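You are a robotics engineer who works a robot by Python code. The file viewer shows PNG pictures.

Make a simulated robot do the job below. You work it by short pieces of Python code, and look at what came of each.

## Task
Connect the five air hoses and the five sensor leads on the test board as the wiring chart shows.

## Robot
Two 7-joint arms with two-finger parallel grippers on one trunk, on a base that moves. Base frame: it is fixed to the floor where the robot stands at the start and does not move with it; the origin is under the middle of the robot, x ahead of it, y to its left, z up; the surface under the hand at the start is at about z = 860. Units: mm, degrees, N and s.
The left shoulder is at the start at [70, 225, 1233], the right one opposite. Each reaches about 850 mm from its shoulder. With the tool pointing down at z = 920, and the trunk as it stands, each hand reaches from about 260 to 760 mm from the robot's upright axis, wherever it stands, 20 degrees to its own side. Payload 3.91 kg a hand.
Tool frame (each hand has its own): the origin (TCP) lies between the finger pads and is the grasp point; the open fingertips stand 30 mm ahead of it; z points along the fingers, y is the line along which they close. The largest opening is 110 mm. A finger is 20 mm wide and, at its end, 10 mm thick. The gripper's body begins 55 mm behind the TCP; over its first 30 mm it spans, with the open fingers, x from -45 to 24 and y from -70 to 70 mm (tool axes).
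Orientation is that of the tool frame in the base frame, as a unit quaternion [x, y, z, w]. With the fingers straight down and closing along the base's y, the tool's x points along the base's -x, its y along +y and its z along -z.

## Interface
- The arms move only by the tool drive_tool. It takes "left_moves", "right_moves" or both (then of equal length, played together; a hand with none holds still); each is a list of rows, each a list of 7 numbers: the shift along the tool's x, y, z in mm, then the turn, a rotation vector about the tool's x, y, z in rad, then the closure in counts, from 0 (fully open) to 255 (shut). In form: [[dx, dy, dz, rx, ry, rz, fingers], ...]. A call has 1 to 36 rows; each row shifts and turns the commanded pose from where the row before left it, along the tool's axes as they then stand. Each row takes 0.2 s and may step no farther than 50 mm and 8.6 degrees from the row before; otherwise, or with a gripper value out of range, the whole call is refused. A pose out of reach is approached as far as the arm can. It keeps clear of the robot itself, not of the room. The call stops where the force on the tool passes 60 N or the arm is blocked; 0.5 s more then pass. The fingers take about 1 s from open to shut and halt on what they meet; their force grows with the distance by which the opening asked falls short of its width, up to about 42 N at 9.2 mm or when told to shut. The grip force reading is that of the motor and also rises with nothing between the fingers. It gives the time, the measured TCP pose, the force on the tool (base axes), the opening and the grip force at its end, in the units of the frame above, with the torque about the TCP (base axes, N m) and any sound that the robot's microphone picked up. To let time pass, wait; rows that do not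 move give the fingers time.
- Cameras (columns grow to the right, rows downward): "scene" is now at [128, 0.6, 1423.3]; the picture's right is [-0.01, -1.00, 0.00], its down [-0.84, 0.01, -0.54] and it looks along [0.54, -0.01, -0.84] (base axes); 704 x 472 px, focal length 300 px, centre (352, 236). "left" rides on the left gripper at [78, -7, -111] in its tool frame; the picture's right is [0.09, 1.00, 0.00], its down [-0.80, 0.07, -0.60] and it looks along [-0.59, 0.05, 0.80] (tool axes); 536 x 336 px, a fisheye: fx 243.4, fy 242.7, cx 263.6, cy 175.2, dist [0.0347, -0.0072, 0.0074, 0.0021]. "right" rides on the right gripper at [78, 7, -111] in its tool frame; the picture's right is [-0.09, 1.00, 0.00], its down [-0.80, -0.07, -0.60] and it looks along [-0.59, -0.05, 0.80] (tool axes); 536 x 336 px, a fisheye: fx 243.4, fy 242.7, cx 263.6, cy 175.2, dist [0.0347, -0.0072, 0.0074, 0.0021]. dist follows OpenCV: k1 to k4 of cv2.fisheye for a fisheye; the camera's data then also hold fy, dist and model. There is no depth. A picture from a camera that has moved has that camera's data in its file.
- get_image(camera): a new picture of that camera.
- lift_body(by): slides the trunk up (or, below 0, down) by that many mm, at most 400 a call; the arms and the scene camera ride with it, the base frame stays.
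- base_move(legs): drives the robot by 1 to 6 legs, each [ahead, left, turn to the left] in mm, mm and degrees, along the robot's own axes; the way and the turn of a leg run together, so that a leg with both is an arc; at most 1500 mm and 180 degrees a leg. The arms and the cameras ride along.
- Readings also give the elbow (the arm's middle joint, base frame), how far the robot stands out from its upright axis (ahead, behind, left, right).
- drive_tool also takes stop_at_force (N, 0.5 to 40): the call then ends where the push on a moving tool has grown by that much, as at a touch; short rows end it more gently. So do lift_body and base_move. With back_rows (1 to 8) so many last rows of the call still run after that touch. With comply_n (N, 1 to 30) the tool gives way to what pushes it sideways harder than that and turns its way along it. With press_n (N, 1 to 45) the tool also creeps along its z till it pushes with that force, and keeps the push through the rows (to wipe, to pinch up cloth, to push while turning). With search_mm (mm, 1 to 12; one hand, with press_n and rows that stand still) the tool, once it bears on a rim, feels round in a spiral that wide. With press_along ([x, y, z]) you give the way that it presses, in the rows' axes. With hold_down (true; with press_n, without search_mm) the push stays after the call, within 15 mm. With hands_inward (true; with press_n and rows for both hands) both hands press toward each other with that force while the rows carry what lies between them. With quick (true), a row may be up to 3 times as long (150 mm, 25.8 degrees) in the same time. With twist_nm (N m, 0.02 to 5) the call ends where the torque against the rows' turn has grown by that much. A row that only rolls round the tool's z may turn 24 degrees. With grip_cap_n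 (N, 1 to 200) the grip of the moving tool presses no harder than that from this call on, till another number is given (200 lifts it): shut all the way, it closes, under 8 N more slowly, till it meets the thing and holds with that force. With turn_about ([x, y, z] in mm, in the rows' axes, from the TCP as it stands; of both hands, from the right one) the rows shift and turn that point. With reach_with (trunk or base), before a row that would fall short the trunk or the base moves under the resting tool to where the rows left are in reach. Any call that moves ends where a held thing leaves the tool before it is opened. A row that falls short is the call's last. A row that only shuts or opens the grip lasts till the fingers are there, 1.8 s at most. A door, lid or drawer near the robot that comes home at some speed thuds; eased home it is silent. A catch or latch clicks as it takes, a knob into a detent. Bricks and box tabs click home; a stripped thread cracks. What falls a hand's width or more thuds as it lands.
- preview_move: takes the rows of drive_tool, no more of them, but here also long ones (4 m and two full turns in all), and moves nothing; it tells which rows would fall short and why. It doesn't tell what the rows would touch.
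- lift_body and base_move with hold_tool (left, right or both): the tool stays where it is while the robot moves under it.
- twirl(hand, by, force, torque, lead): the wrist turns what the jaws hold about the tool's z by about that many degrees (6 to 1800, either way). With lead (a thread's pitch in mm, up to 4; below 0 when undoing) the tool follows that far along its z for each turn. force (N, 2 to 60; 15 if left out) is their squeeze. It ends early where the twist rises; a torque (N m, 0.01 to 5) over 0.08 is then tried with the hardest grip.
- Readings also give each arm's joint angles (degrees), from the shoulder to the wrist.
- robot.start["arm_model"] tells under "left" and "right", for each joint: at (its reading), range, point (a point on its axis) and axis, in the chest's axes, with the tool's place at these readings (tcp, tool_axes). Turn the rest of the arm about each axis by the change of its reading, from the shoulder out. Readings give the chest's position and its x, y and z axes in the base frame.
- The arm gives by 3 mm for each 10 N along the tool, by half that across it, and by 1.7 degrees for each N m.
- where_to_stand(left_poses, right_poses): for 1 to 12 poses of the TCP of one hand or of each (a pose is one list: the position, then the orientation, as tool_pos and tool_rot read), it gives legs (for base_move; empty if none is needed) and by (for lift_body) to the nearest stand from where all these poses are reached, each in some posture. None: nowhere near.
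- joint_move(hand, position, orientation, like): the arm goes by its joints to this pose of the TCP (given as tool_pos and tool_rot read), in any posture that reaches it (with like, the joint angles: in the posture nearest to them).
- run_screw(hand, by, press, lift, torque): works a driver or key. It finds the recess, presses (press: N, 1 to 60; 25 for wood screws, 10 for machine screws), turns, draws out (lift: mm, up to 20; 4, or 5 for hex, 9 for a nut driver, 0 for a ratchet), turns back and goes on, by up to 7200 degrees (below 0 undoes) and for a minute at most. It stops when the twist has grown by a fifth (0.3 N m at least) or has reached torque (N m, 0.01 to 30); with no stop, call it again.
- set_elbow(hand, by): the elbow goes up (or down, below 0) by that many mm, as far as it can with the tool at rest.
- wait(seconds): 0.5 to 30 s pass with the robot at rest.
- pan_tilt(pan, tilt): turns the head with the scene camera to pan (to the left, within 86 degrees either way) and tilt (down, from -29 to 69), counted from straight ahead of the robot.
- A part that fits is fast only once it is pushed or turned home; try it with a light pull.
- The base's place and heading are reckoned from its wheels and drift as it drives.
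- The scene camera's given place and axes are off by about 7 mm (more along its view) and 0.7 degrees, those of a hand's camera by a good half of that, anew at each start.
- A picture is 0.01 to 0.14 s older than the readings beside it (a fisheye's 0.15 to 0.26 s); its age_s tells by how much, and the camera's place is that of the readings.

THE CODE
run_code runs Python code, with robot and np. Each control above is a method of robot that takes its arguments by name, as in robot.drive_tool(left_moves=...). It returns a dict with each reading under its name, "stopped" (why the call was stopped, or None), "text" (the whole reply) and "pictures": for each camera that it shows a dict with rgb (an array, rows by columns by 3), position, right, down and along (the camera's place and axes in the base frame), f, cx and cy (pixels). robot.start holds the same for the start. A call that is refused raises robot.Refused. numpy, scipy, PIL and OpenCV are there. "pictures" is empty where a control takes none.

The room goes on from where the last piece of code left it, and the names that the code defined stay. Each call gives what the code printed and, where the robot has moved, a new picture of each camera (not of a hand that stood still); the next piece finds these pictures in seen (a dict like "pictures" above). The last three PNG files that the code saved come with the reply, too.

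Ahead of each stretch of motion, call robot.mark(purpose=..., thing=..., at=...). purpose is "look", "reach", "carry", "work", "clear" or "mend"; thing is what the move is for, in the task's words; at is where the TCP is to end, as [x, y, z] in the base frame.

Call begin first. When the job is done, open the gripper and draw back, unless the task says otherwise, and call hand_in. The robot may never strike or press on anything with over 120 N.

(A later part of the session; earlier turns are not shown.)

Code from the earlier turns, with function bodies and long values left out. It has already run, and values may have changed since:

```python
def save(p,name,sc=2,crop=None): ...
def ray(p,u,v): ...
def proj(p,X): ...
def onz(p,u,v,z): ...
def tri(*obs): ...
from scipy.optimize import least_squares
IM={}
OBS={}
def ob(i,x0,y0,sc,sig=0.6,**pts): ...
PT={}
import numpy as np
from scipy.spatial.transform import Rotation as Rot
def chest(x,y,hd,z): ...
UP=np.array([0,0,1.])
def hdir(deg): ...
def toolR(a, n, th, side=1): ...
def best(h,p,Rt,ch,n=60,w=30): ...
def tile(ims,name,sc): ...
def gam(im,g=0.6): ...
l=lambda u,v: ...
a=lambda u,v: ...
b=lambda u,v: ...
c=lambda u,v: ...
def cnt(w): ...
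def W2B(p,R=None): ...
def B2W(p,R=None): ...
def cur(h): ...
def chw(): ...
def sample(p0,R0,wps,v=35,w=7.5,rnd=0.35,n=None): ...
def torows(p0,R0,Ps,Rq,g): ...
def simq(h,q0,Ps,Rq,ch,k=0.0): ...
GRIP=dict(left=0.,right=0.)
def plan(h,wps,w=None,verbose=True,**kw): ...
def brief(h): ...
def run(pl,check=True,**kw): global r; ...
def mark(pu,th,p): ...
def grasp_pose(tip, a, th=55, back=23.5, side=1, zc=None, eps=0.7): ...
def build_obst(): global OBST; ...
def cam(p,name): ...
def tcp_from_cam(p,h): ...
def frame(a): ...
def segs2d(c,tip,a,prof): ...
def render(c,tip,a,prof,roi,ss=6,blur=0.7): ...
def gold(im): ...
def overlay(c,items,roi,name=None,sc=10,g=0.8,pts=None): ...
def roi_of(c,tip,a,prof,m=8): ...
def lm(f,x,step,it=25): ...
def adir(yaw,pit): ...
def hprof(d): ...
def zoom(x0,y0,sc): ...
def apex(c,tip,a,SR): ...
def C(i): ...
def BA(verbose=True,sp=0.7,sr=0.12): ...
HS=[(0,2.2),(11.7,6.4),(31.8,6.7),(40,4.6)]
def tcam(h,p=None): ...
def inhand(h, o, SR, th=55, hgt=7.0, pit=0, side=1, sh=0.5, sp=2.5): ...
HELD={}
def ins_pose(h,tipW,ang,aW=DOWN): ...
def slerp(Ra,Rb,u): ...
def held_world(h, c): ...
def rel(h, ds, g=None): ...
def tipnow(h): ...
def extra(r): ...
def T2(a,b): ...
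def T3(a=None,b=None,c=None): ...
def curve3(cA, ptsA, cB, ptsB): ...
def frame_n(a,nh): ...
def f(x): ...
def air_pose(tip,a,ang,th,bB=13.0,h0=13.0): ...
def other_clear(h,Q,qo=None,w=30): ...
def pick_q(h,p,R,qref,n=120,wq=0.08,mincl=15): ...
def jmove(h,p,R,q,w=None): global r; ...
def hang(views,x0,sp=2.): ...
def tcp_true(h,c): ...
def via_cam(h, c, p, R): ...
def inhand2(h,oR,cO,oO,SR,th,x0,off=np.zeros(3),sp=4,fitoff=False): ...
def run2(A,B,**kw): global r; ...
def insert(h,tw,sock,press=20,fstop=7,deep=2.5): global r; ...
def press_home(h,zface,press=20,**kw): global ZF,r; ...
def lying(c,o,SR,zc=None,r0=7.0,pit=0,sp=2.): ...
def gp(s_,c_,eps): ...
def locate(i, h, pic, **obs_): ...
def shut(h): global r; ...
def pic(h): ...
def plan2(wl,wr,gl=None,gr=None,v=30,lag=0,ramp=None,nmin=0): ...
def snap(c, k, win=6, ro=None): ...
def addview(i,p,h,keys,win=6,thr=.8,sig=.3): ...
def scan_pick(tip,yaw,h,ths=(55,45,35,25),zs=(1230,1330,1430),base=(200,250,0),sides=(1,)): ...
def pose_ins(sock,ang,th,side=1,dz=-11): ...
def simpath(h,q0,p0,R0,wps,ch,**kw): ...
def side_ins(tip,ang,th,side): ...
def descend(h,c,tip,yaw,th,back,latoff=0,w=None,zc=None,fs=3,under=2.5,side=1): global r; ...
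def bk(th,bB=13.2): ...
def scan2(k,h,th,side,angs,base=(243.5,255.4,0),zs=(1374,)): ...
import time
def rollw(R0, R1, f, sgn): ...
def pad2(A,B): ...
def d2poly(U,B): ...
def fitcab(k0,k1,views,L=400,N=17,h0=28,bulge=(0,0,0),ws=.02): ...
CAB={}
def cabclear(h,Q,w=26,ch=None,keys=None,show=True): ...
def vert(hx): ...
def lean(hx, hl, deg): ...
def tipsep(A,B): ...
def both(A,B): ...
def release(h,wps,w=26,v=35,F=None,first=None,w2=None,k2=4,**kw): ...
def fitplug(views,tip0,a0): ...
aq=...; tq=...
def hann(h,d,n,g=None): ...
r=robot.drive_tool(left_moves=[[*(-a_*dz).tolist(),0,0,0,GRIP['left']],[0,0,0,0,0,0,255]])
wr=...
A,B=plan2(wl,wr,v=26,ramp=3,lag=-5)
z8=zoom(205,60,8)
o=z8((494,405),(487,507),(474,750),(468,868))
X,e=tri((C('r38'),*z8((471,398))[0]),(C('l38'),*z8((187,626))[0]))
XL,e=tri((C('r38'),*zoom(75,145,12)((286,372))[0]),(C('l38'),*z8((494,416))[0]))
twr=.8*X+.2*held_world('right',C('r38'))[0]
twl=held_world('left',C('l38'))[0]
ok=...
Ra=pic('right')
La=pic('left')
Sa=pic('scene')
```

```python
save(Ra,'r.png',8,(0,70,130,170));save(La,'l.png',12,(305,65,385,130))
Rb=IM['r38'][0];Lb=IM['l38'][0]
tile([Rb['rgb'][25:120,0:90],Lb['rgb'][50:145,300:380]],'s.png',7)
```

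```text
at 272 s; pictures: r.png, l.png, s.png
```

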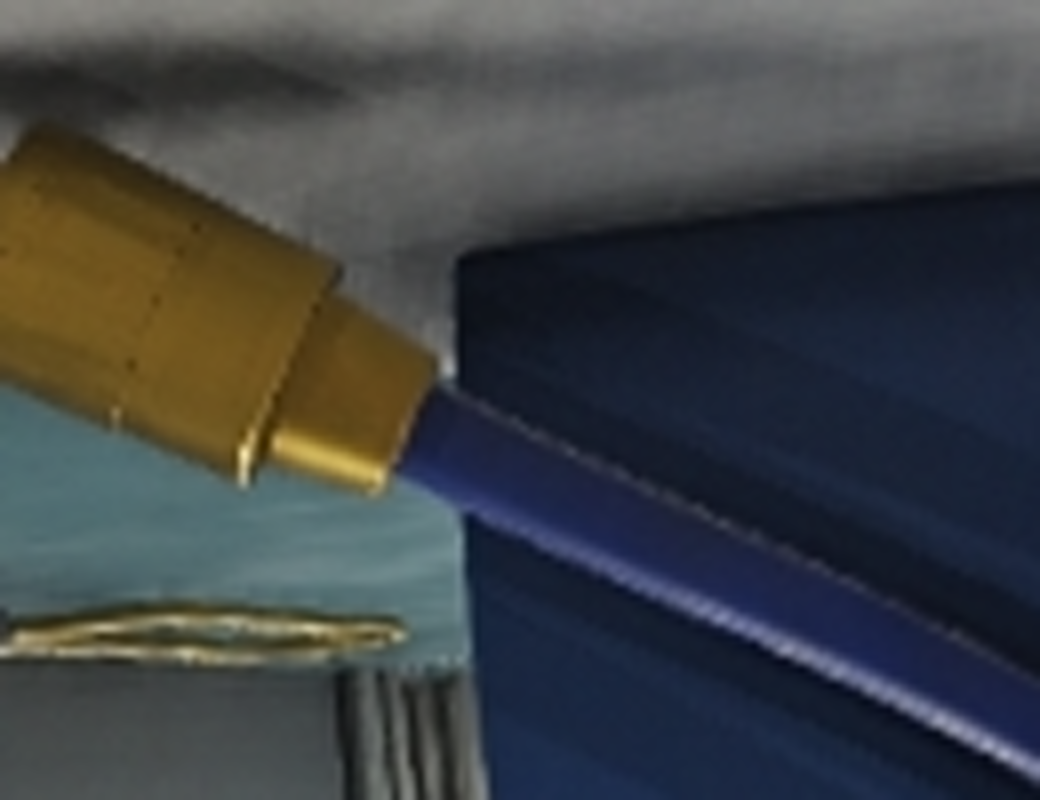

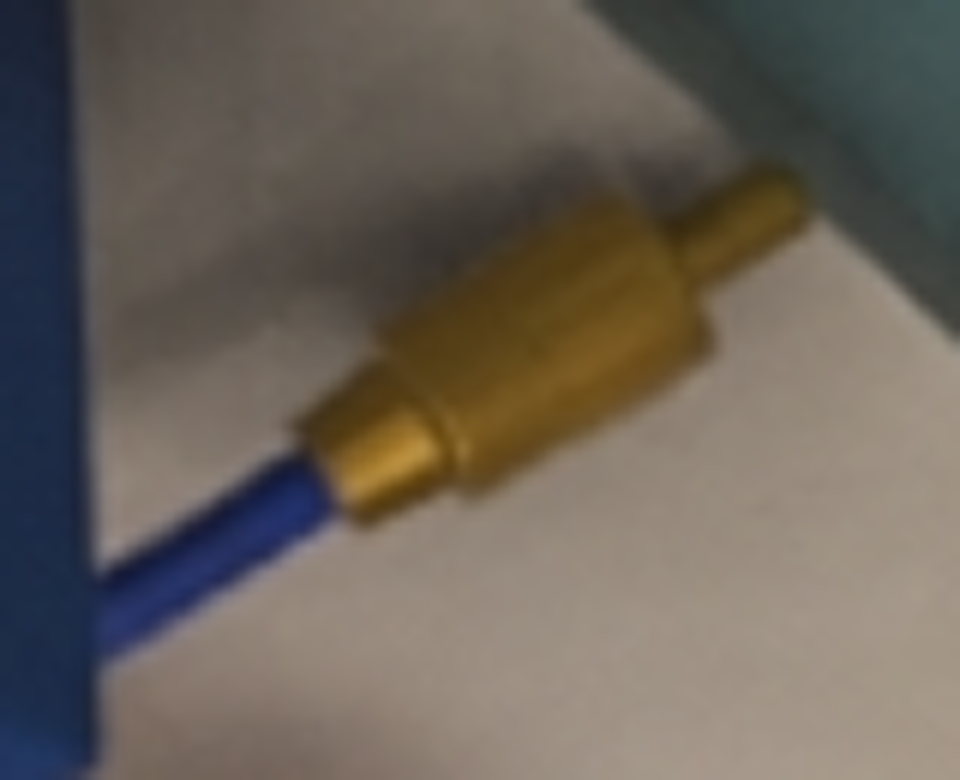

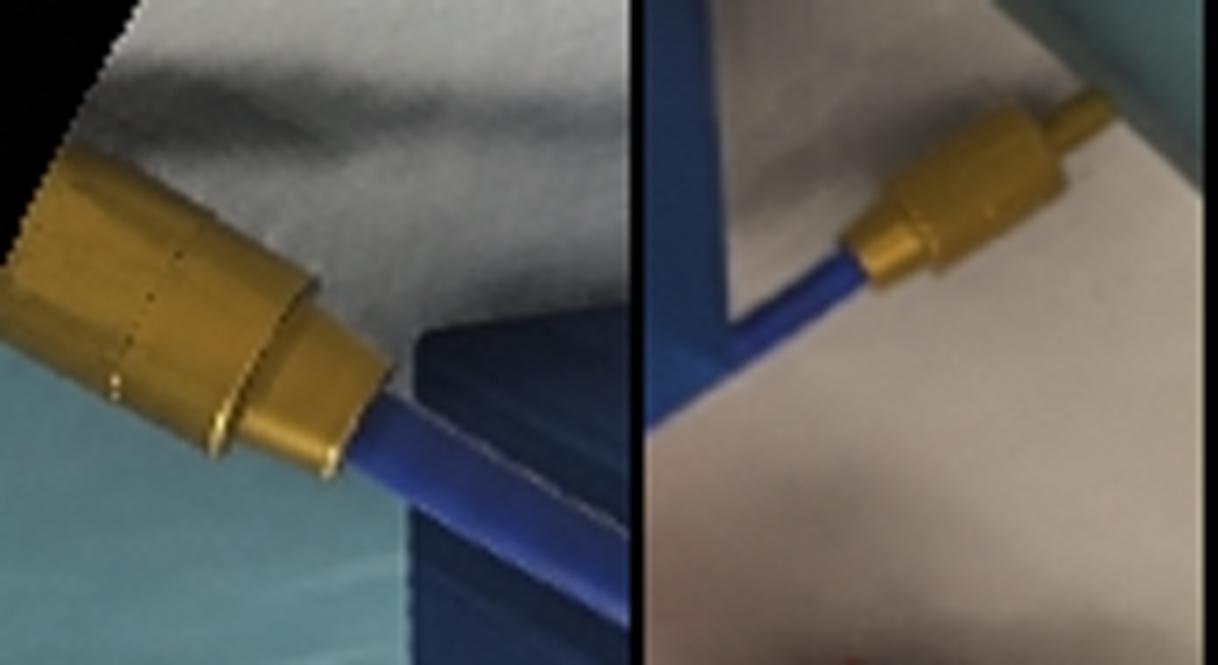

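```python
zr=zoom(0,25,7);zl=zoom(300,50,7)
tq,aq=fitplug([(C('r38'),zr((362,424),(268,370)),[40,31.8],1.),(C('l38'),zl((466,95),(400,142),(267,232),(217,265)),[0,11.7,31.8,40],.4)],tq,aq)
print(tq,aq.round(3),'yaw',np.degrees(np.arctan2(aq[1],aq[0])),'pitch',np.degrees(np.arcsin(aq[2])))
def gpose(tip,a,n,th,side=1,bB=13.2,h0=8):
    n=frame_n(a,n);R=toolR(a,n,th,side);A_=np.asarray(tip,float)-(bB+20*np.cos(np.radians(th)))*a-h0*n
    return A_-R@np.array([-10*side,0,30.]),R
nu=frame_n(aq,UP);lt=np.cross(nu,aq)
for th in(50,40,30):
  for rl in(0,-20,-40):
    n=nu*np.cos(np.radians(rl))+lt*np.sin(np.radians(rl));p,R=gpose(tq,aq,n,th);b_=best('right',p,R,chw(),50)
    cs_=[(p+R@np.array([x,y,30.]))[2].round(1) for x in(-10,10) for y in(-23,23)]
    print(th,rl,'z',R[:,2].round(2),cs_,b_ and (b_[0].round().tolist(),b_[1].round(),b_[2],b_[3].round()))
```

```text
[-0.6 -0.2 -1.2 -0.1  0.8 -0.1 -1.6  0.5  0.3 -0.6 -0.7  0.6 -0. ]
[709.2 125.4 874.4] [ 0.8 -0.4 -0.5] yaw -27.140009080305674 pitch -28.4026011899467
50 0 z [ 0.3 -0.2 -0.9] [np.float64(879.7), np.float64(879.7), np.float64(887.1), np.float64(887.1)] ([83.0, 18.0, -125.0, 98.0, -61.0, -31.0, 18.0], np.float64(16.0), np.str_('man'), np.float64(22.0))
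50 -20 z [ 0.4  0.  -0.9] [np.float64(887.1), np.float64(873.2), np.float64(893.6), np.float64(879.8)] ([76.0, 35.0, -119.0, 106.0, -42.0, -44.0, 11.0], np.float64(23.0), np.str_('man'), np.float64(28.0))
50 -40 z [ 0.6  0.2 -0.8] [np.float64(894.4), np.float64(868.4), np.float64(898.6), np.float64(872.6)] ([59.0, 49.0, -111.0, 111.0, -6.0, -49.0, -14.0], np.float64(10.0), np.str_('B'), np.float64(33.0))
40 0 z [ 0.2 -0.1 -1. ] [np.float64(880.9), np.float64(880.9), np.float64(884.9), np.float64(884.9)] ([84.0, 22.0, -122.0, 95.0, -59.0, -20.0, 10.0], np.float64(26.0), np.str_('man'), np.float64(25.0))
40 -20 z [ 0.3  0.1 -0.9] [np.float64(888.2), np.float64(874.4), np.float64(891.6), np.float64(877.7)] ([58.0, 44.0, -94.0, 104.0, -48.0, -37.0, -8.0], np.float64(34.0), np.str_('man'), np.float64(36.0))
40 -40 z [ 0.5  0.3 -0.8] [np.float64(895.5), np.float64(869.5), np.float64(896.9), np.float64(870.9)] ([57.0, 54.0, -105.0, 110.0, -13.0, -34.0, -14.0], np.float64(19.0), np.str_('B'), np.float64(34.0))
30 0 z [ 0. -0. -1.] [np.float64(881.8), np.float64(881.8), np.float64(882.4), np.float64(882.4)] ([82.0, 25.0, -118.0, 90.0, -59.0, -9.0, 2.0], np.float64(33.0), np.str_('man'), np.float64(25.0))
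30 -20 z [ 0.2  0.2 -0.9] [np.float64(889.2), np.float64(875.3), np.float64(889.2), np.float64(875.4)] ([56.0, 45.0, -88.0, 99.0, -52.0, -24.0, -12.0], np.float64(43.0), np.str_('man'), np.float64(32.0))
30 -40 z [ 0.4  0.4 -0.8] [np.float64(896.5), np.float64(870.5), np.float64(895.0), np.float64(869.0)] ([59.0, 56.0, -104.0, 106.0, -18.0, -19.0, -13.0], np.float64(32.0), np.str_('B'), np.float64(38.0))
at 272 s; pictures: none, as the robot has not moved
```

```python
P=IM['r36'][0];save(gam(P['rgb'],.8),'r.png',13,(165,0,250,90))
P=IM['l36'][0];save(P,'l.png',10,(95,120,185,190))
print(list(IM.keys()))
save(robot.start['pictures']['scene'],'s.png',2)
```

```text
['S0', 'L0', 'R0', 'S1', 'L1', 'R1', 'S2', 'L2', 'R2', 'L3', 'S3', 'L4', 'L7', 'R13', 'R16', 'L16', 'R22', 'R23', 'L23', 'L24', 'S25', 'R25', 'L25', 'r30', 'r31', 'r32', 'l32', 'l33', 'r34', 'l34', 'r35', 'l35', 'l36', 's36', 'r36', 'l37', 'r38', 'l38']
at 272 s; pictures: r.png, l.png, s.png
```

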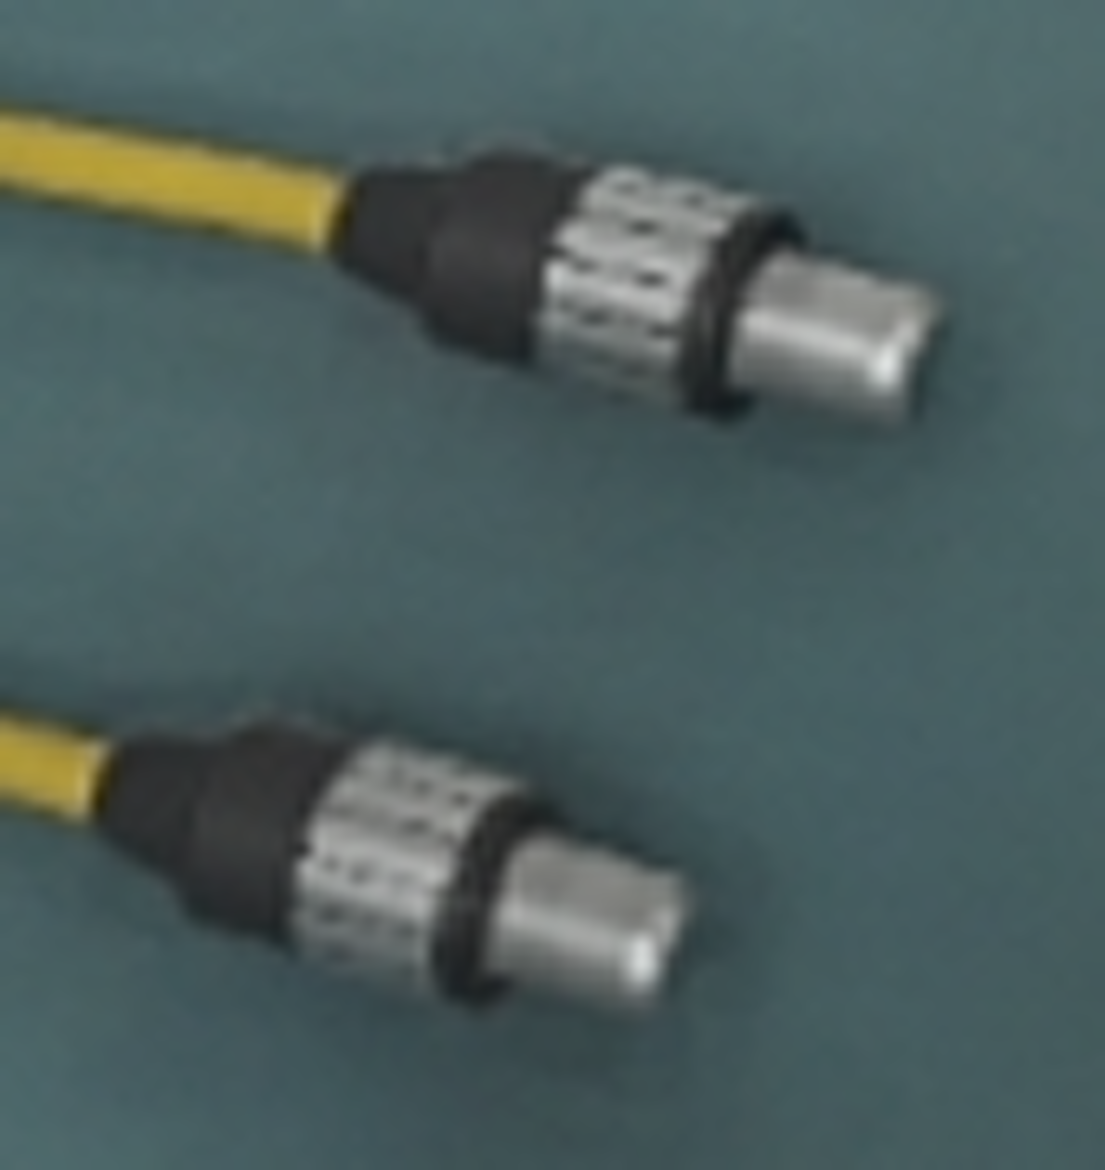

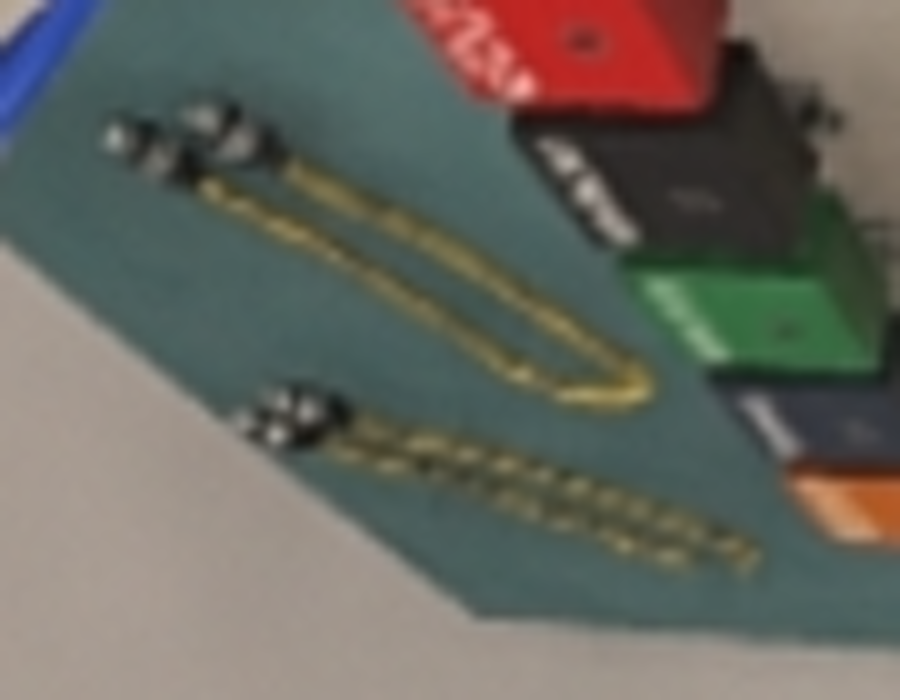

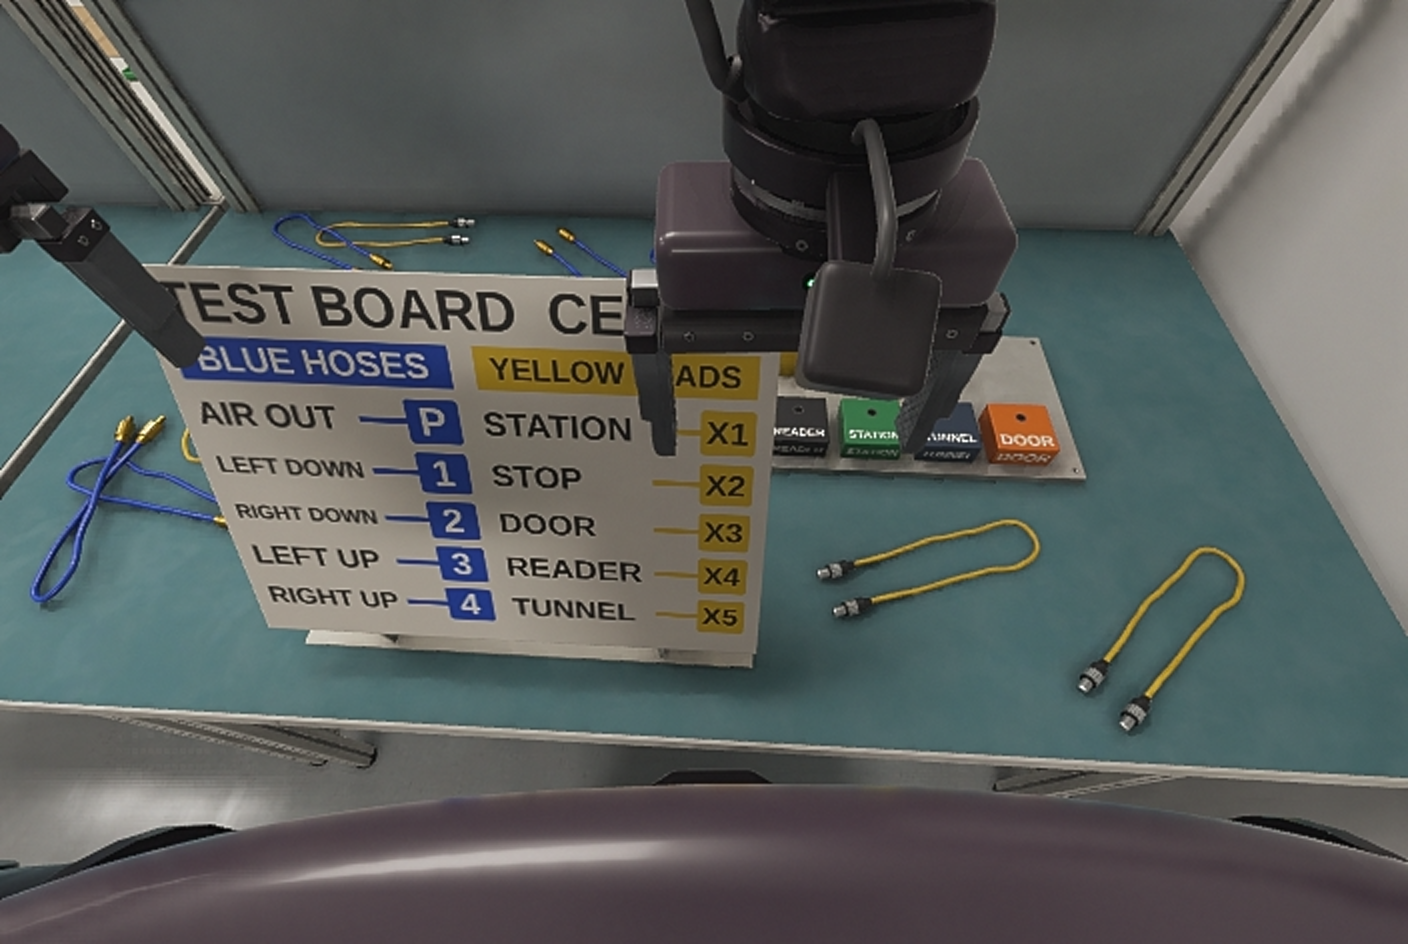

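```python
c=C('r36');z13=zoom(165,0,13)
def prof(c,pairs,z=868):
    M=[];W=[]
    for a_,b_ in pairs:
        m=onz(c,*((a_+b_)/2),z);M.append(m)
        da,db=ray(c,*a_)[1],ray(c,*b_)[1];W.append(np.arccos(da@db)*np.linalg.norm(m-c['position']))
    M=np.array(M);print('tip',M[0],'s',np.linalg.norm(M-M[0],axis=1).round(1),'w',np.round(W,1),'yaw',np.degrees(np.arctan2(*(M[0]-M[-1])[1::-1])).round(1))
prof(c,[z13((695,878),(650,1008)),z13((560,812),(478,1008)),z13((525,780),(430,995)),z13((378,733),(293,963)),z13((250,718),(190,905)),z13((120,735),(90,820))])
prof(c,[z13((943,295),(905,420)),z13((805,215),(730,422)),z13((770,198),(682,412)),z13((610,160),(530,385)),z13((480,152),(428,338)),z13((355,172),(328,250))])
c=C('S0');z2=zoom(0,0,2)
for nm,t_,e_ in(('Ba',(818,574),(855,564)),('Bb',(834,613),(872,601)),('Aa',(1080,691),(1108,660)),('Ab',(1123,730),(1149,696))):
    T=onz(c,*z2(t_)[0],868);E=onz(c,*z2(e_)[0],868);print(nm,T,np.degrees(np.arctan2(*(T-E)[1::-1])).round(1),np.linalg.norm(T-E).round(1))
for nm,pts in(('B',[(855,564),(895,551),(930,538),(970,531),(1005,521),(1027,526),(1037,548),(1020,568),(985,571),(930,587),(872,601)]),('A',[(1108,660),(1140,610),(1170,585),(1195,552),(1220,553),(1242,578),(1235,600),(1200,632),(1149,696)])):
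    X=np.array([onz(c,*u,863) for u in z2(*pts)]);print(nm,np.linalg.norm(np.diff(X,axis=0),axis=1).sum(),X[len(X)//2])
```

```text
tip [ 769.8 -170.4  868. ] s [ 0.   9.8 12.8 22.4 30.6 39. ] w [ 8.3 12.8 14.2 15.  12.2  5.6] yaw 132.5
tip [ 740.  -196.5  868. ] s [ 0.  10.2 13.  23.3 31.3 39.5] w [ 8.1 13.7 14.4 15.  12.3  5.3] yaw 132.5
Ba [ 360.5 -103.5  868. ] 105.1 39.2
Bb [ 320.8 -114.3  868. ] 106.9 39.5
Aa [ 247.8 -322.1  868. ] 127.8 43.6
Ab [ 215.5 -347.6  868. ] 129.6 43.1
B 405.09155705394534 [ 413.5 -326.6  863. ]
A 394.72747192252876 [ 380.9 -511.1  863. ]
at 272 s; pictures: none, as the robot has not moved
```

```python
def sc1(h,p,R,ch,n=30):
    b_=best(h,p,R,ch,n)
    return None if b_ is None else (int(b_[1]),int(b_[3]),b_[0])
def fmt(b_): return '  --  ' if b_ is None else '%3d/%-2d'%(min(b_[0],99),b_[1])
t0=time.time()
for y in(150,50,-50,-150):
    ch=chest(min(245,233+.05*y),y,0,1400);print('=== y',y)
    for h,keys,angs in(('left',('X1','X3','X5'),(30,45,60,90)),('right',('X1','X3','X5'),(270,300,315,330)),('left',('STOP','READER','STATION','DOOR'),(90,110,135,160)),('right',('STOP','READER','STATION','DOOR'),(200,225,250,270))):
        print(h,angs,' | '.join(k+' '+' '.join(fmt(sc1(h,*pose_ins(PT[k],a_,55,1),ch)) for a_ in angs) for k in keys))
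print(time.time()-t0)
```

```text
=== y 150
left (30, 45, 60, 90) X1   --     --    37/2   47/17 | X3   --     --     --     --   | X5   --     --     --     --  
right (270, 300, 315, 330) X1  53/28  66/14  66/8   67/8  | X3  66/26  66/5   66/10  67/6  | X5  78/24  74/5   74/7   76/2 
left (90, 110, 135, 160) STOP  45/38  42/31   8/29 -15/18 | READER  36/23  33/7    8/13 -15/6  | STATION  20/7   24/2   -6/2    --   | DOOR   --     --     --     --  
right (200, 225, 250, 270) STOP  -9/16  36/21  47/26  37/31 | READER  46/16  67/20  48/27  37/35 | STATION  67/18  67/19  48/35  37/43 | DOOR  70/20  69/16  70/53  74/36
=== y 50
left (30, 45, 60, 90) X1  47/2   56/12  75/23  66/36 | X3   --     --    41/7   43/22 | X5   --     --     --    28/6 
right (270, 300, 315, 330) X1  53/28  66/15  66/10  67/7  | X3  66/28  66/7   66/6   67/9  | X5  78/27  74/10  74/12  76/6 
left (90, 110, 135, 160) STOP  55/12  29/28   2/27 -15/32 | READER  59/34  40/15   8/34 -15/21 | STATION  39/12  35/11  12/17  -4/9  | DOOR   --     --     --     --  
right (200, 225, 250, 270) STOP -13/21  36/20  47/26  37/31 | READER  49/17  56/20  47/25  37/30 | STATION  67/16  67/21  48/27  37/33 | DOOR  70/19  69/18  70/33  74/43
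=== y -50
left (30, 45, 60, 90) X1  65/3   74/16  75/36  37/35 | X3  55/2   66/18  66/27  66/39 | X5   --    41/2   55/13  37/27
right (270, 300, 315, 330) X1  53/28  66/27  66/4   67/3  | X3  66/28  66/17  66/13  64/4  | X5  78/28  74/10  74/6   76/11
left (90, 110, 135, 160) STOP  55/5   17/8  -15/11 -15/10 | READER  59/11  34/13   8/10 -15/29 | STATION  39/27  15/38  10/34   0/24 | DOOR  39/11  20/15  20/2  -33/2 
right (200, 225, 250, 270) STOP  -9/28  36/27  47/30  37/28 | READER  49/23  47/21  47/25  37/31 | STATION  67/17  56/20  48/25  37/30 | DOOR  62/16  69/18  70/31  74/38
=== y -150
left (30, 45, 60, 90) X1  75/3   74/5   75/28  61/40 | X3  66/2   66/13  66/36  41/36 | X5  44/5   66/20  66/31  54/35
right (270, 300, 315, 330) X1  53/27  66/37  66/14  67/2  | X3  66/28  66/30  66/6   67/3  | X5  52/28  74/20  74/10  76/2 
left (90, 110, 135, 160) STOP  36/5   -7/3  -40/20 -43/18 | READER  51/6   12/7  -21/8  -15/2  | STATION  39/9   31/11   6/8   10/31 | DOOR  39/13  54/20  23/25  26/8 
right (200, 225, 250, 270) STOP  -9/30  36/39  47/41  37/33 | READER  49/27  67/29  47/32  37/29 | STATION  65/25  43/22  48/26  37/29 | DOOR  70/13  57/21  25/26  21/22
7.250155925750732
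at 272 s; pictures: none, as the robot has not moved
```

```python
LE={'Aa':((248,-322),128),'Ab':((215.5,-348),130),'Ba':((360.5,-103.5),105),'Bb':((321,-114),107),'Ca':((769.8,-170.4),132.5),'Cb':((740,-196.5),132.5),'Da':((886,348),-90),'Db':((927,347),-90),'Ea':((712,671),21),'Eb':((728,638),21)}
t0=time.time()
for y,z in((255,1375),(150,1375),(50,1375),(50,1290),(-50,1375),(-150,1375)):
    ch=chest(min(245,233+.05*y),y,0,z);print('=== y',y,'z',z,' th 55,45,35,25 (side +1) | 35,25,15 (side -1)')
    for k,h in(('Aa','right'),('Ba','right'),('Cb','right'),('Da','left'),('Eb','left')):
        t_,yw=LE[k];print(k,h,' '.join(fmt(sc1(h,*grasp_pose(np.array([*t_,867.5]),hdir(yw),th=th,back=bk(th),side=sd),ch)) for th,sd in((55,1),(45,1),(35,1),(25,1),(35,-1),(25,-1),(15,-1))))
print(time.time()-t0)
```

```text
=== y 255 z 1375  th 55,45,35,25 (side +1) | 35,25,15 (side -1)
Aa right  23/10  38/10  52/8   64/19  51/31  73/50  79/27
Ba right  23/7   34/5   41/2   41/2   51/24  60/31  67/18
Cb right   --     --     --     --     --     --    28/19
Da left   --     --     5/9    5/17   4/7    4/19   3/19
Eb left  23/43  38/40  52/40  64/27  51/40  73/37  79/38
=== y 150 z 1375  th 55,45,35,25 (side +1) | 35,25,15 (side -1)
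Aa right  23/2   38/14  52/12  64/34  51/48  73/38  79/25
Ba right  23/14  34/7   41/7   41/8   51/27  60/20  67/15
Cb right   --     --     --    55/16   --    48/18  38/9 
Da left   --     --     --     5/8    --     4/7    3/18
Eb left  23/42  38/31  52/46  61/26  51/46  73/46  43/32
=== y 50 z 1375  th 55,45,35,25 (side +1) | 35,25,15 (side -1)
Aa right  23/5   38/4   52/7   64/13  51/33  73/21  79/23
Ba right  23/10  34/8   41/10  41/8   51/21  60/17  67/13
Cb right   --     --    38/13  56/14  38/11  48/14  38/14
Da left   --     --     --     --     --     --     --  
Eb left  23/42  38/44  52/44  61/36  51/49  73/42  76/28
=== y 50 z 1290  th 55,45,35,25 (side +1) | 35,25,15 (side -1)
Aa right  23/14  38/16  52/14  64/18  51/24  73/18  79/12
Ba right  23/4   34/6   41/4   24/2   51/6   60/2    --  
Cb right   --    18/7   32/7   53/8   32/7   48/10  38/10
Da left   --     --     --     5/5    --     4/5    0/10
Eb left  23/25  38/43  49/32  64/25  51/40  73/25  79/33
=== y -50 z 1375  th 55,45,35,25 (side +1) | 35,25,15 (side -1)
Aa right  23/14  38/9   52/2   64/3   51/19  73/10  72/13
Ba right  23/5   34/5   41/6   41/9   51/22  60/18  61/17
Cb right   --    18/4   38/14  44/14  38/16  48/15  35/17
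Da left   --     --     --     --     --     --     --  
Eb left  23/54  25/29  36/36  27/36  51/26  48/39  16/18
=== y -150 z 1375  th 55,45,35,25 (side +1) | 35,25,15 (side -1)
Aa right  23/4   38/6   28/11  59/3   48/11  60/3   11/2 
Ba right  23/9   34/10  41/14  41/24  51/26  60/25  58/25
Cb right   --     --    36/12  43/15  38/16  46/16  38/11
Da left   --     --     --     --     --     --     --  
Eb left   --     --     --     --     --     --     --  
7.403038501739502
at 272 s; pictures: none, as the robot has not moved
```

```python
for y,z in((-60,1375),(-90,1375),(-90,1320),(-120,1375),(-120,1320)):
    ch=chest(min(245,233+.05*y),y,0,z);print('=== y',y,'z',z)
    print(' picks',' | '.join(k+' '+' '.join(fmt(sc1(h,*grasp_pose(np.array([*LE[k][0],867.5]),hdir(LE[k][1]),th=th,back=bk(th),side=sd),ch,50)) for th,sd in L) for k,h,L in(('Aa','right',((55,1),(40,-1),(30,-1))),('Ba','right',((55,1),(35,1),(40,-1),(30,-1))),('Cb','right',((35,1),(35,-1),(25,-1))),('Eb','left',((55,1),(45,1))))))
    print(' left',' | '.join('%s h%d th%d %s'%(k,a_,th,fmt(sc1('left',*pose_ins(PT[k],a_,th,sd),ch,50))) for k,a_,th,sd in(('X5',90,25,1),('X5',90,25,-1),('X4',45,55,1),('X3',55,55,1),('X2',45,55,1),('X1',60,55,1))))
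    print(' right',' | '.join('%s h%d th%d %s'%(k,a_,th,fmt(sc1('right',*pose_ins(PT[k],a_,th,sd),ch,50))) for k,a_,th,sd in(('TUNNEL',250,55,1),('READER',215,35,-1),('READER',230,35,-1),('DOOR',270,35,-1),('STOP',210,55,1),('STOP',215,35,-1),('STATION',195,35,-1),('STATION',200,55,1))))
```

```text
=== y -60 z 1375
 picks Aa  23/28  39/28  62/21 | Ba  23/6   41/7   39/24  55/20 | Cb  38/14  38/17  48/24 | Eb  23/52  38/27
 left X5 h90 th25 -29/35 | X5 h90 th25   8/22 | X4 h45 th55  65/14 | X3 h55 th55  66/28 | X2 h45 th55  67/26 | X1 h60 th55  75/34
 right TUNNEL h250 th55  61/23 | READER h215 th35  26/23 | READER h230 th35  26/23 | DOOR h270 th35  60/10 | STOP h210 th55   6/25 | STOP h215 th35  26/23 | STATION h195 th35  38/15 | STATION h200 th55  63/13
=== y -90 z 1375
 picks Aa  23/25  35/25  33/18 | Ba  23/6   41/7   39/25  55/21 | Cb  38/14  38/18  48/24 | Eb  23/43  37/31
 left X5 h90 th25 -29/45 | X5 h90 th25   8/19 | X4 h45 th55  66/20 | X3 h55 th55  66/30 | X2 h45 th55  67/25 | X1 h60 th55  75/32
 right TUNNEL h250 th55  61/22 | READER h215 th35  26/24 | READER h230 th35  26/24 | DOOR h270 th35  45/9  | STOP h210 th55   6/30 | STOP h215 th35  26/24 | STATION h195 th35  38/11 | STATION h200 th55  52/15
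=== y -90 z 1320
 picks Aa  23/18  32/15  64/9  | Ba  23/6   41/7   39/14  34/11 | Cb  38/10  38/19  48/22 | Eb  23/51  38/29
 left X5 h90 th25 -29/49 | X5 h90 th25   8/19 | X4 h45 th55  66/24 | X3 h55 th55  63/29 | X2 h45 th55  67/28 | X1 h60 th55  75/32
 right TUNNEL h250 th55  61/13 | READER h215 th35  26/16 | READER h230 th35  26/14 | DOOR h270 th35  35/12 | STOP h210 th55   6/24 | STOP h215 th35  26/17 | STATION h195 th35  38/2  | STATION h200 th55  18/5 
=== y -120 z 1375
 picks Aa  23/18  34/11  47/5  | Ba  23/7   41/10  39/25  55/23 | Cb  38/14  38/18  48/24 | Eb  -7/27   1/30
 left X5 h90 th25 -29/49 | X5 h90 th25   8/15 | X4 h45 th55  66/26 | X3 h55 th55  66/28 | X2 h45 th55  67/24 | X1 h60 th55  75/29
 right TUNNEL h250 th55  61/22 | READER h215 th35  26/22 | READER h230 th35  26/25 | DOOR h270 th35  19/6  | STOP h210 th55   6/34 | STOP h215 th35  26/25 | STATION h195 th35  38/8  | STATION h200 th55  51/18
=== y -120 z 1320
 picks Aa  23/10  39/8   60/7  | Ba  23/6   37/9   39/16  34/14 | Cb  38/11  38/20  48/22 | Eb  23/47  25/47
 left X5 h90 th25 -29/25 | X5 h90 th25   8/20 | X4 h45 th55  66/24 | X3 h55 th55  66/31 | X2 h45 th55  67/27 | X1 h60 th55  75/33
 right TUNNEL h250 th55  61/13 | READER h215 th35  26/17 | READER h230 th35  26/16 | DOOR h270 th35  38/5  | STOP h210 th55   6/26 | STOP h215 th35  26/17 | STATION h195 th35  16/10 | STATION h200 th55  20/9
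at 272 s; pictures: none, as the robot has not moved
```

```python
CAB['h5']=np.array([PT['BU']+[0,0,28],(555,172,970),(556,172,1010),(565,182,1055),(585,205,1100),(615,222,1120),(640,220,1085),(655,208,1045),(668,203,1000),PT['V4']+[0,0,28]],float)
CAB['h4'][8:]+=np.linspace(0,1,9)[:,None]*((tq-40*aq)-CAB['h4'][-1])
nq=nu*np.cos(np.radians(-22))+lt*np.sin(np.radians(-22));pgq,Rgq=gpose(tq,aq,nq,34,1,h0=7.5)
pR,RR=cur('right');pL,RL=cur('left')
wr=[(np.array([615,75,1000.]),slerp(RR,Rgq,.45)),(np.array([665,100,975.]),slerp(RR,Rgq,.95)),(pgq-28*Rgq[:,2],Rgq)]
plr=release('right',wr,w=26,v=28);cabclear('right',plr['Q'][2:])
tD=np.array([886,348,867.5]);aD=hdir(-90);nD=np.array([-np.sin(np.radians(8)),0,np.cos(np.radians(8))])
pgD,RgD=gpose(tD,aD,nD,30,-1,h0=5)
wl=[(np.array([775,270,1040.]),slerp(RL,RgD,.3)),(np.array([845,360,975.]),slerp(RL,RgD,.95)),(pgD+[-12,0,27],RgD)]
pll=release('left',wl,w=20,w2=25,v=28);cabclear('left',pll['Q'][2:]);both(pll,plr)
print(pll['Q'][::3].round())
```

```text
plan 14 rows ok True clear 20 board@0 jm 28 qend [  82   44 -119  109  -39  -22    4]
  cables {'h3': (64, 11, 20), 'h1': (136, 11, 20), 'h2': (135, 0, 0), 'h4': (21, 11, 0), 'h5': (18, 11, 20)}
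plan 15 rows ok True clear 30 wall@14 jm 14 qend [ 69  23 -97  43 -47  23  22]
  cables {'h3': (21, 0, 0), 'h1': (71, 0, 50), 'h2': (65, 0, 20), 'h4': (29, 0, 0), 'h5': (34, 0, 0)}
between arms 56.0 0
[[  81.   -1. -116.   50.  -68.   47.   -7.]
 [  85.    5. -113.   51.  -70.   47.   -4.]
 [  84.   15. -105.   54.  -67.   38.    7.]
 [  77.   26.  -97.   59.  -58.   24.   21.]
 [  71.   27.  -95.   52.  -49.   20.   25.]]
at 272 s; pictures: none, as the robot has not moved
```

```python
pad2(pll,plr)
mark('mend','loose plug of the RIGHT DOWN hose',wr[-1][0])
run2(pll,plr)
Ra=pic('right');La=pic('left');Sa=pic('scene')
save(Ra,'r.png',9,(215,95,325,215));save(La,'l.png',6,(190,90,380,215));save(Sa,'s.png',6,(255,205,435,345))
```

```text
left t 277.3 stop None pos [871.3 384.  918.8] F [0.4, 0.2, -0.3] w 25.5 gf 0.0 q [ 69  24 -95  46 -48  21  22] elb [577.4, 579.6, 1269.4] chest z 1373.8 {}
  err [ 0.9 -0.8 -1.4]
right t 277.3 stop None pos [677.5 119.9 940.9] F [-0.4, -0.8, 0.4] w 26.3 gf 0.1 q [  82   46 -117  111  -41  -24    4] elb [532.7, -179.4, 1332.3] chest z 1373.8 {}
  err [ 0.3 -2.4  3.2]
at 277 s; pictures: scene, right, left, r.png, l.png, s.png
```

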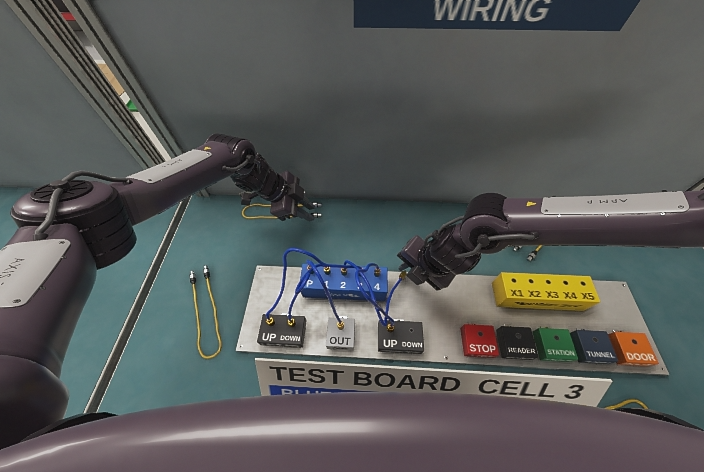

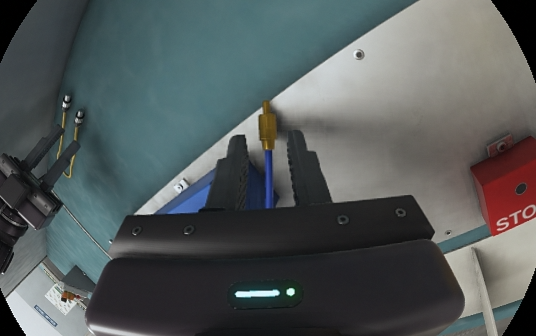

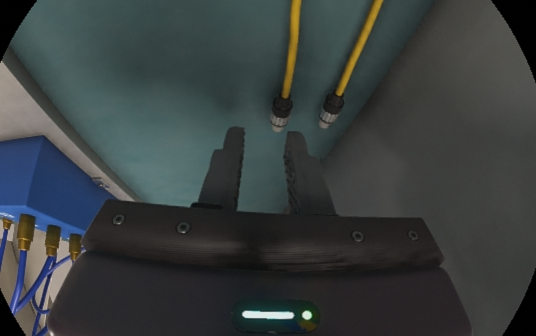

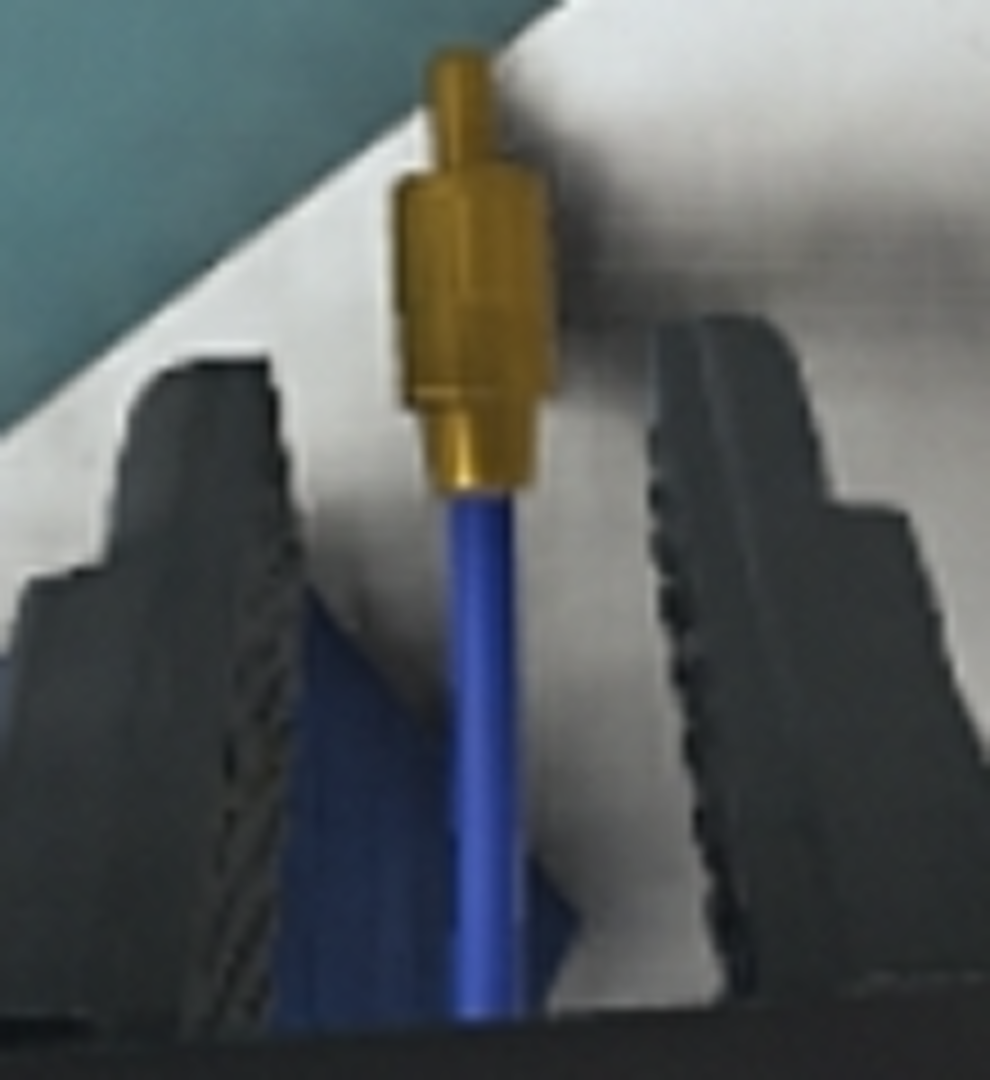

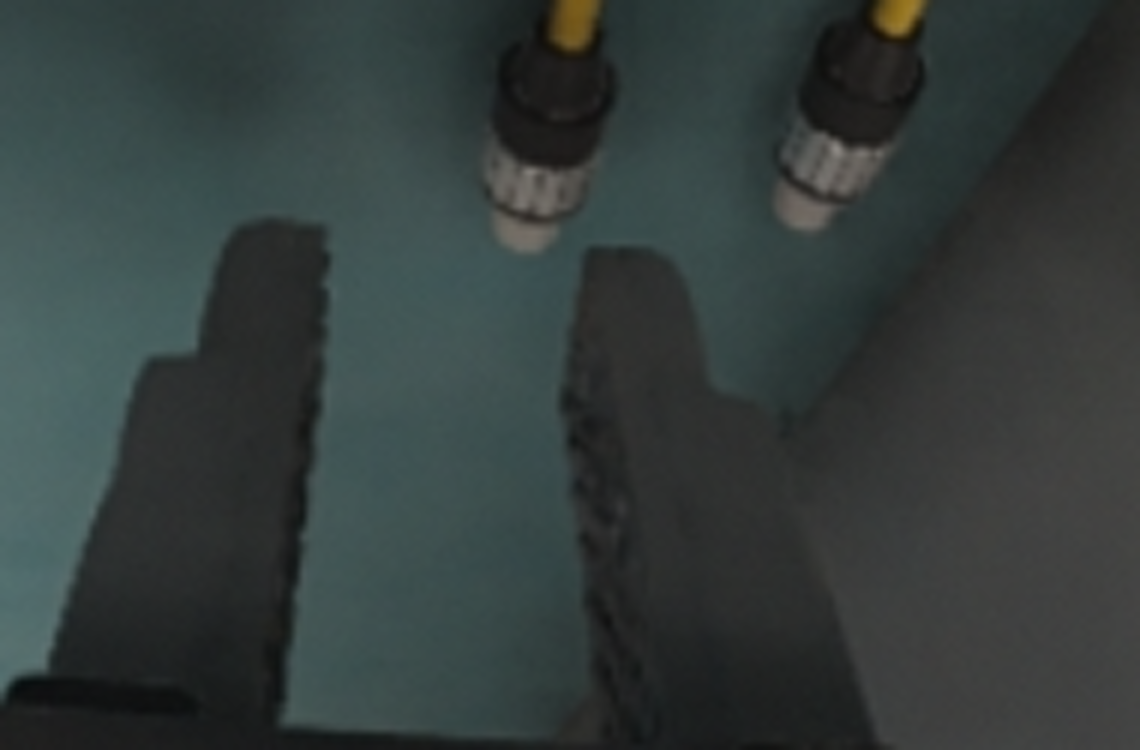

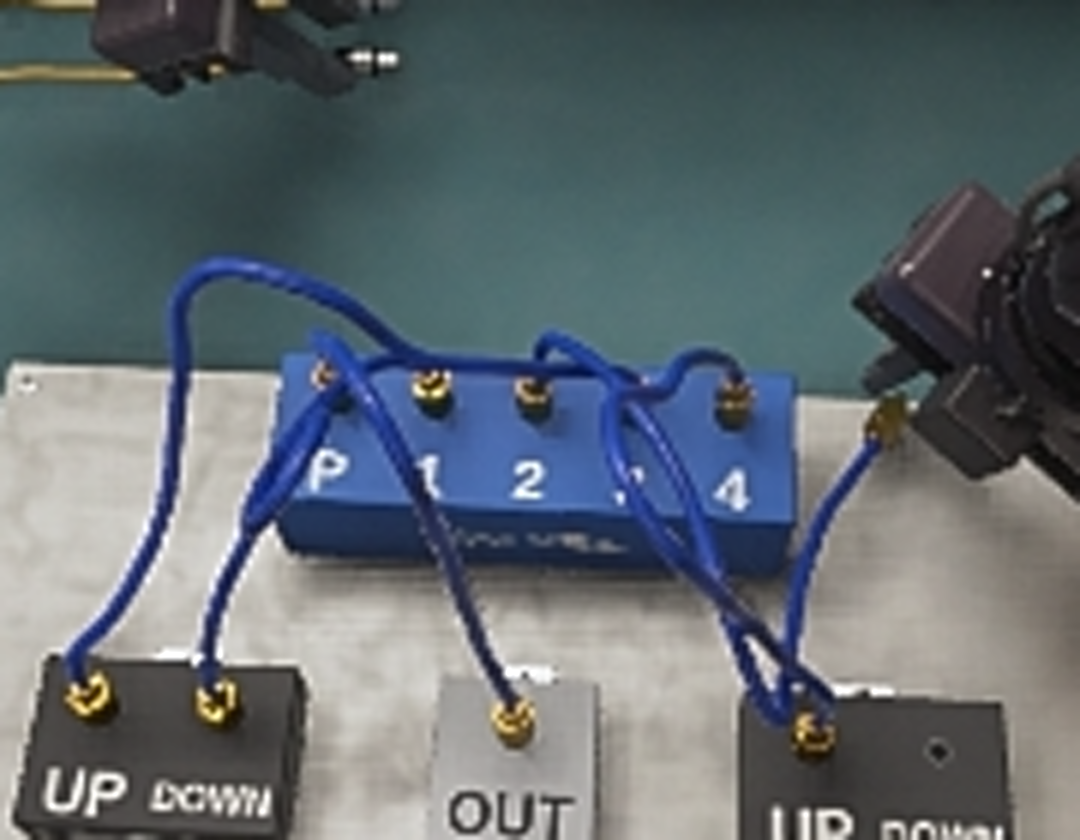

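```python
cr=cam(Ra,'right');o=zoom(215,95,9)((462,47),(469,163),(479,395),(484,487))
print(o-apex(cr,tq,aq,HS))
def refit(c,o,SR,t0,a0,st=1.2,sa=1.5):
    def f(x):
        a=x[3:]/np.linalg.norm(x[3:]);e=(apex(c,x[:3],a,SR)-o).ravel()/.35
        d=x[:3]-t0;v=t0-c['position'];v/=np.linalg.norm(v)
        return np.r_[e[np.isfinite(e)],(d@v)/st,d/6,(a-a0)/np.radians(sa),(np.linalg.norm(x[3:])-1)*50]
    q=least_squares(f,[*t0,*a0]);a=q.x[3:]/np.linalg.norm(q.x[3:]);print('refit',q.x[:3]-t0,np.degrees(a-a0),q.fun[:8].round(1));return q.x[:3],a
t2,a2=refit(cr,o,HS,tq,aq)
pg,Rg=via_cam('right',cr,*gpose(t2,a2,nq,34,1,h0=8.5));p0,R0=cur('right');print(R0.T@(pg-p0),Rot.from_matrix(R0.T@Rg).as_rotvec(degrees=True))
print([(pg+Rg@np.array([x,y,30.]))[2].round(1) for x in(-10,10) for y in(-23,23)])
Ps=np.array([pg-d*Rg[:,2] for d in(22,16,10.5,6,2.5,0)])
r=robot.drive_tool(right_moves=torows(p0,R0,Ps,[Rg]*6,GRIP['right']),stop_at_force=4);brief('right');print(cur('right')[0]-pg)
if not r['stopped']: shut('right')
Ra=pic('right');save(Ra,'r.png',10,(230,90,310,190))
```

```text
[[ 1.5 -0.5]
 [ 1.  -0.5]
 [-0.2 -0.2]
 [-0.6 -0.9]]
refit [-0.4 -0.9 -0.9] [-1.3 -1.7 -0.6] [-0.2 -0.2 -0.4 -0.1  0.3 -0.8  0.3  1. ]
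[-2.3  0.5 34.6] [-0.6 -0.7  1.6]
[np.float64(886.0), np.float64(871.7), np.float64(887.1), np.float64(872.8)]
right t 279.4 stop None pos [683.7 128.9 909.5] F [0.4, -0.2, -0.1] w 26.3 gf 0.0 q [  78   41 -118  104  -37  -24    3] elb [545.6, -159.3, 1316.2] chest z 1376.8 {}
[-0.7  1.   1.6]
shut 12.7 42.0 [0.1, 0.7, -0.9]
at 280 s; pictures: scene, right, r.png
```

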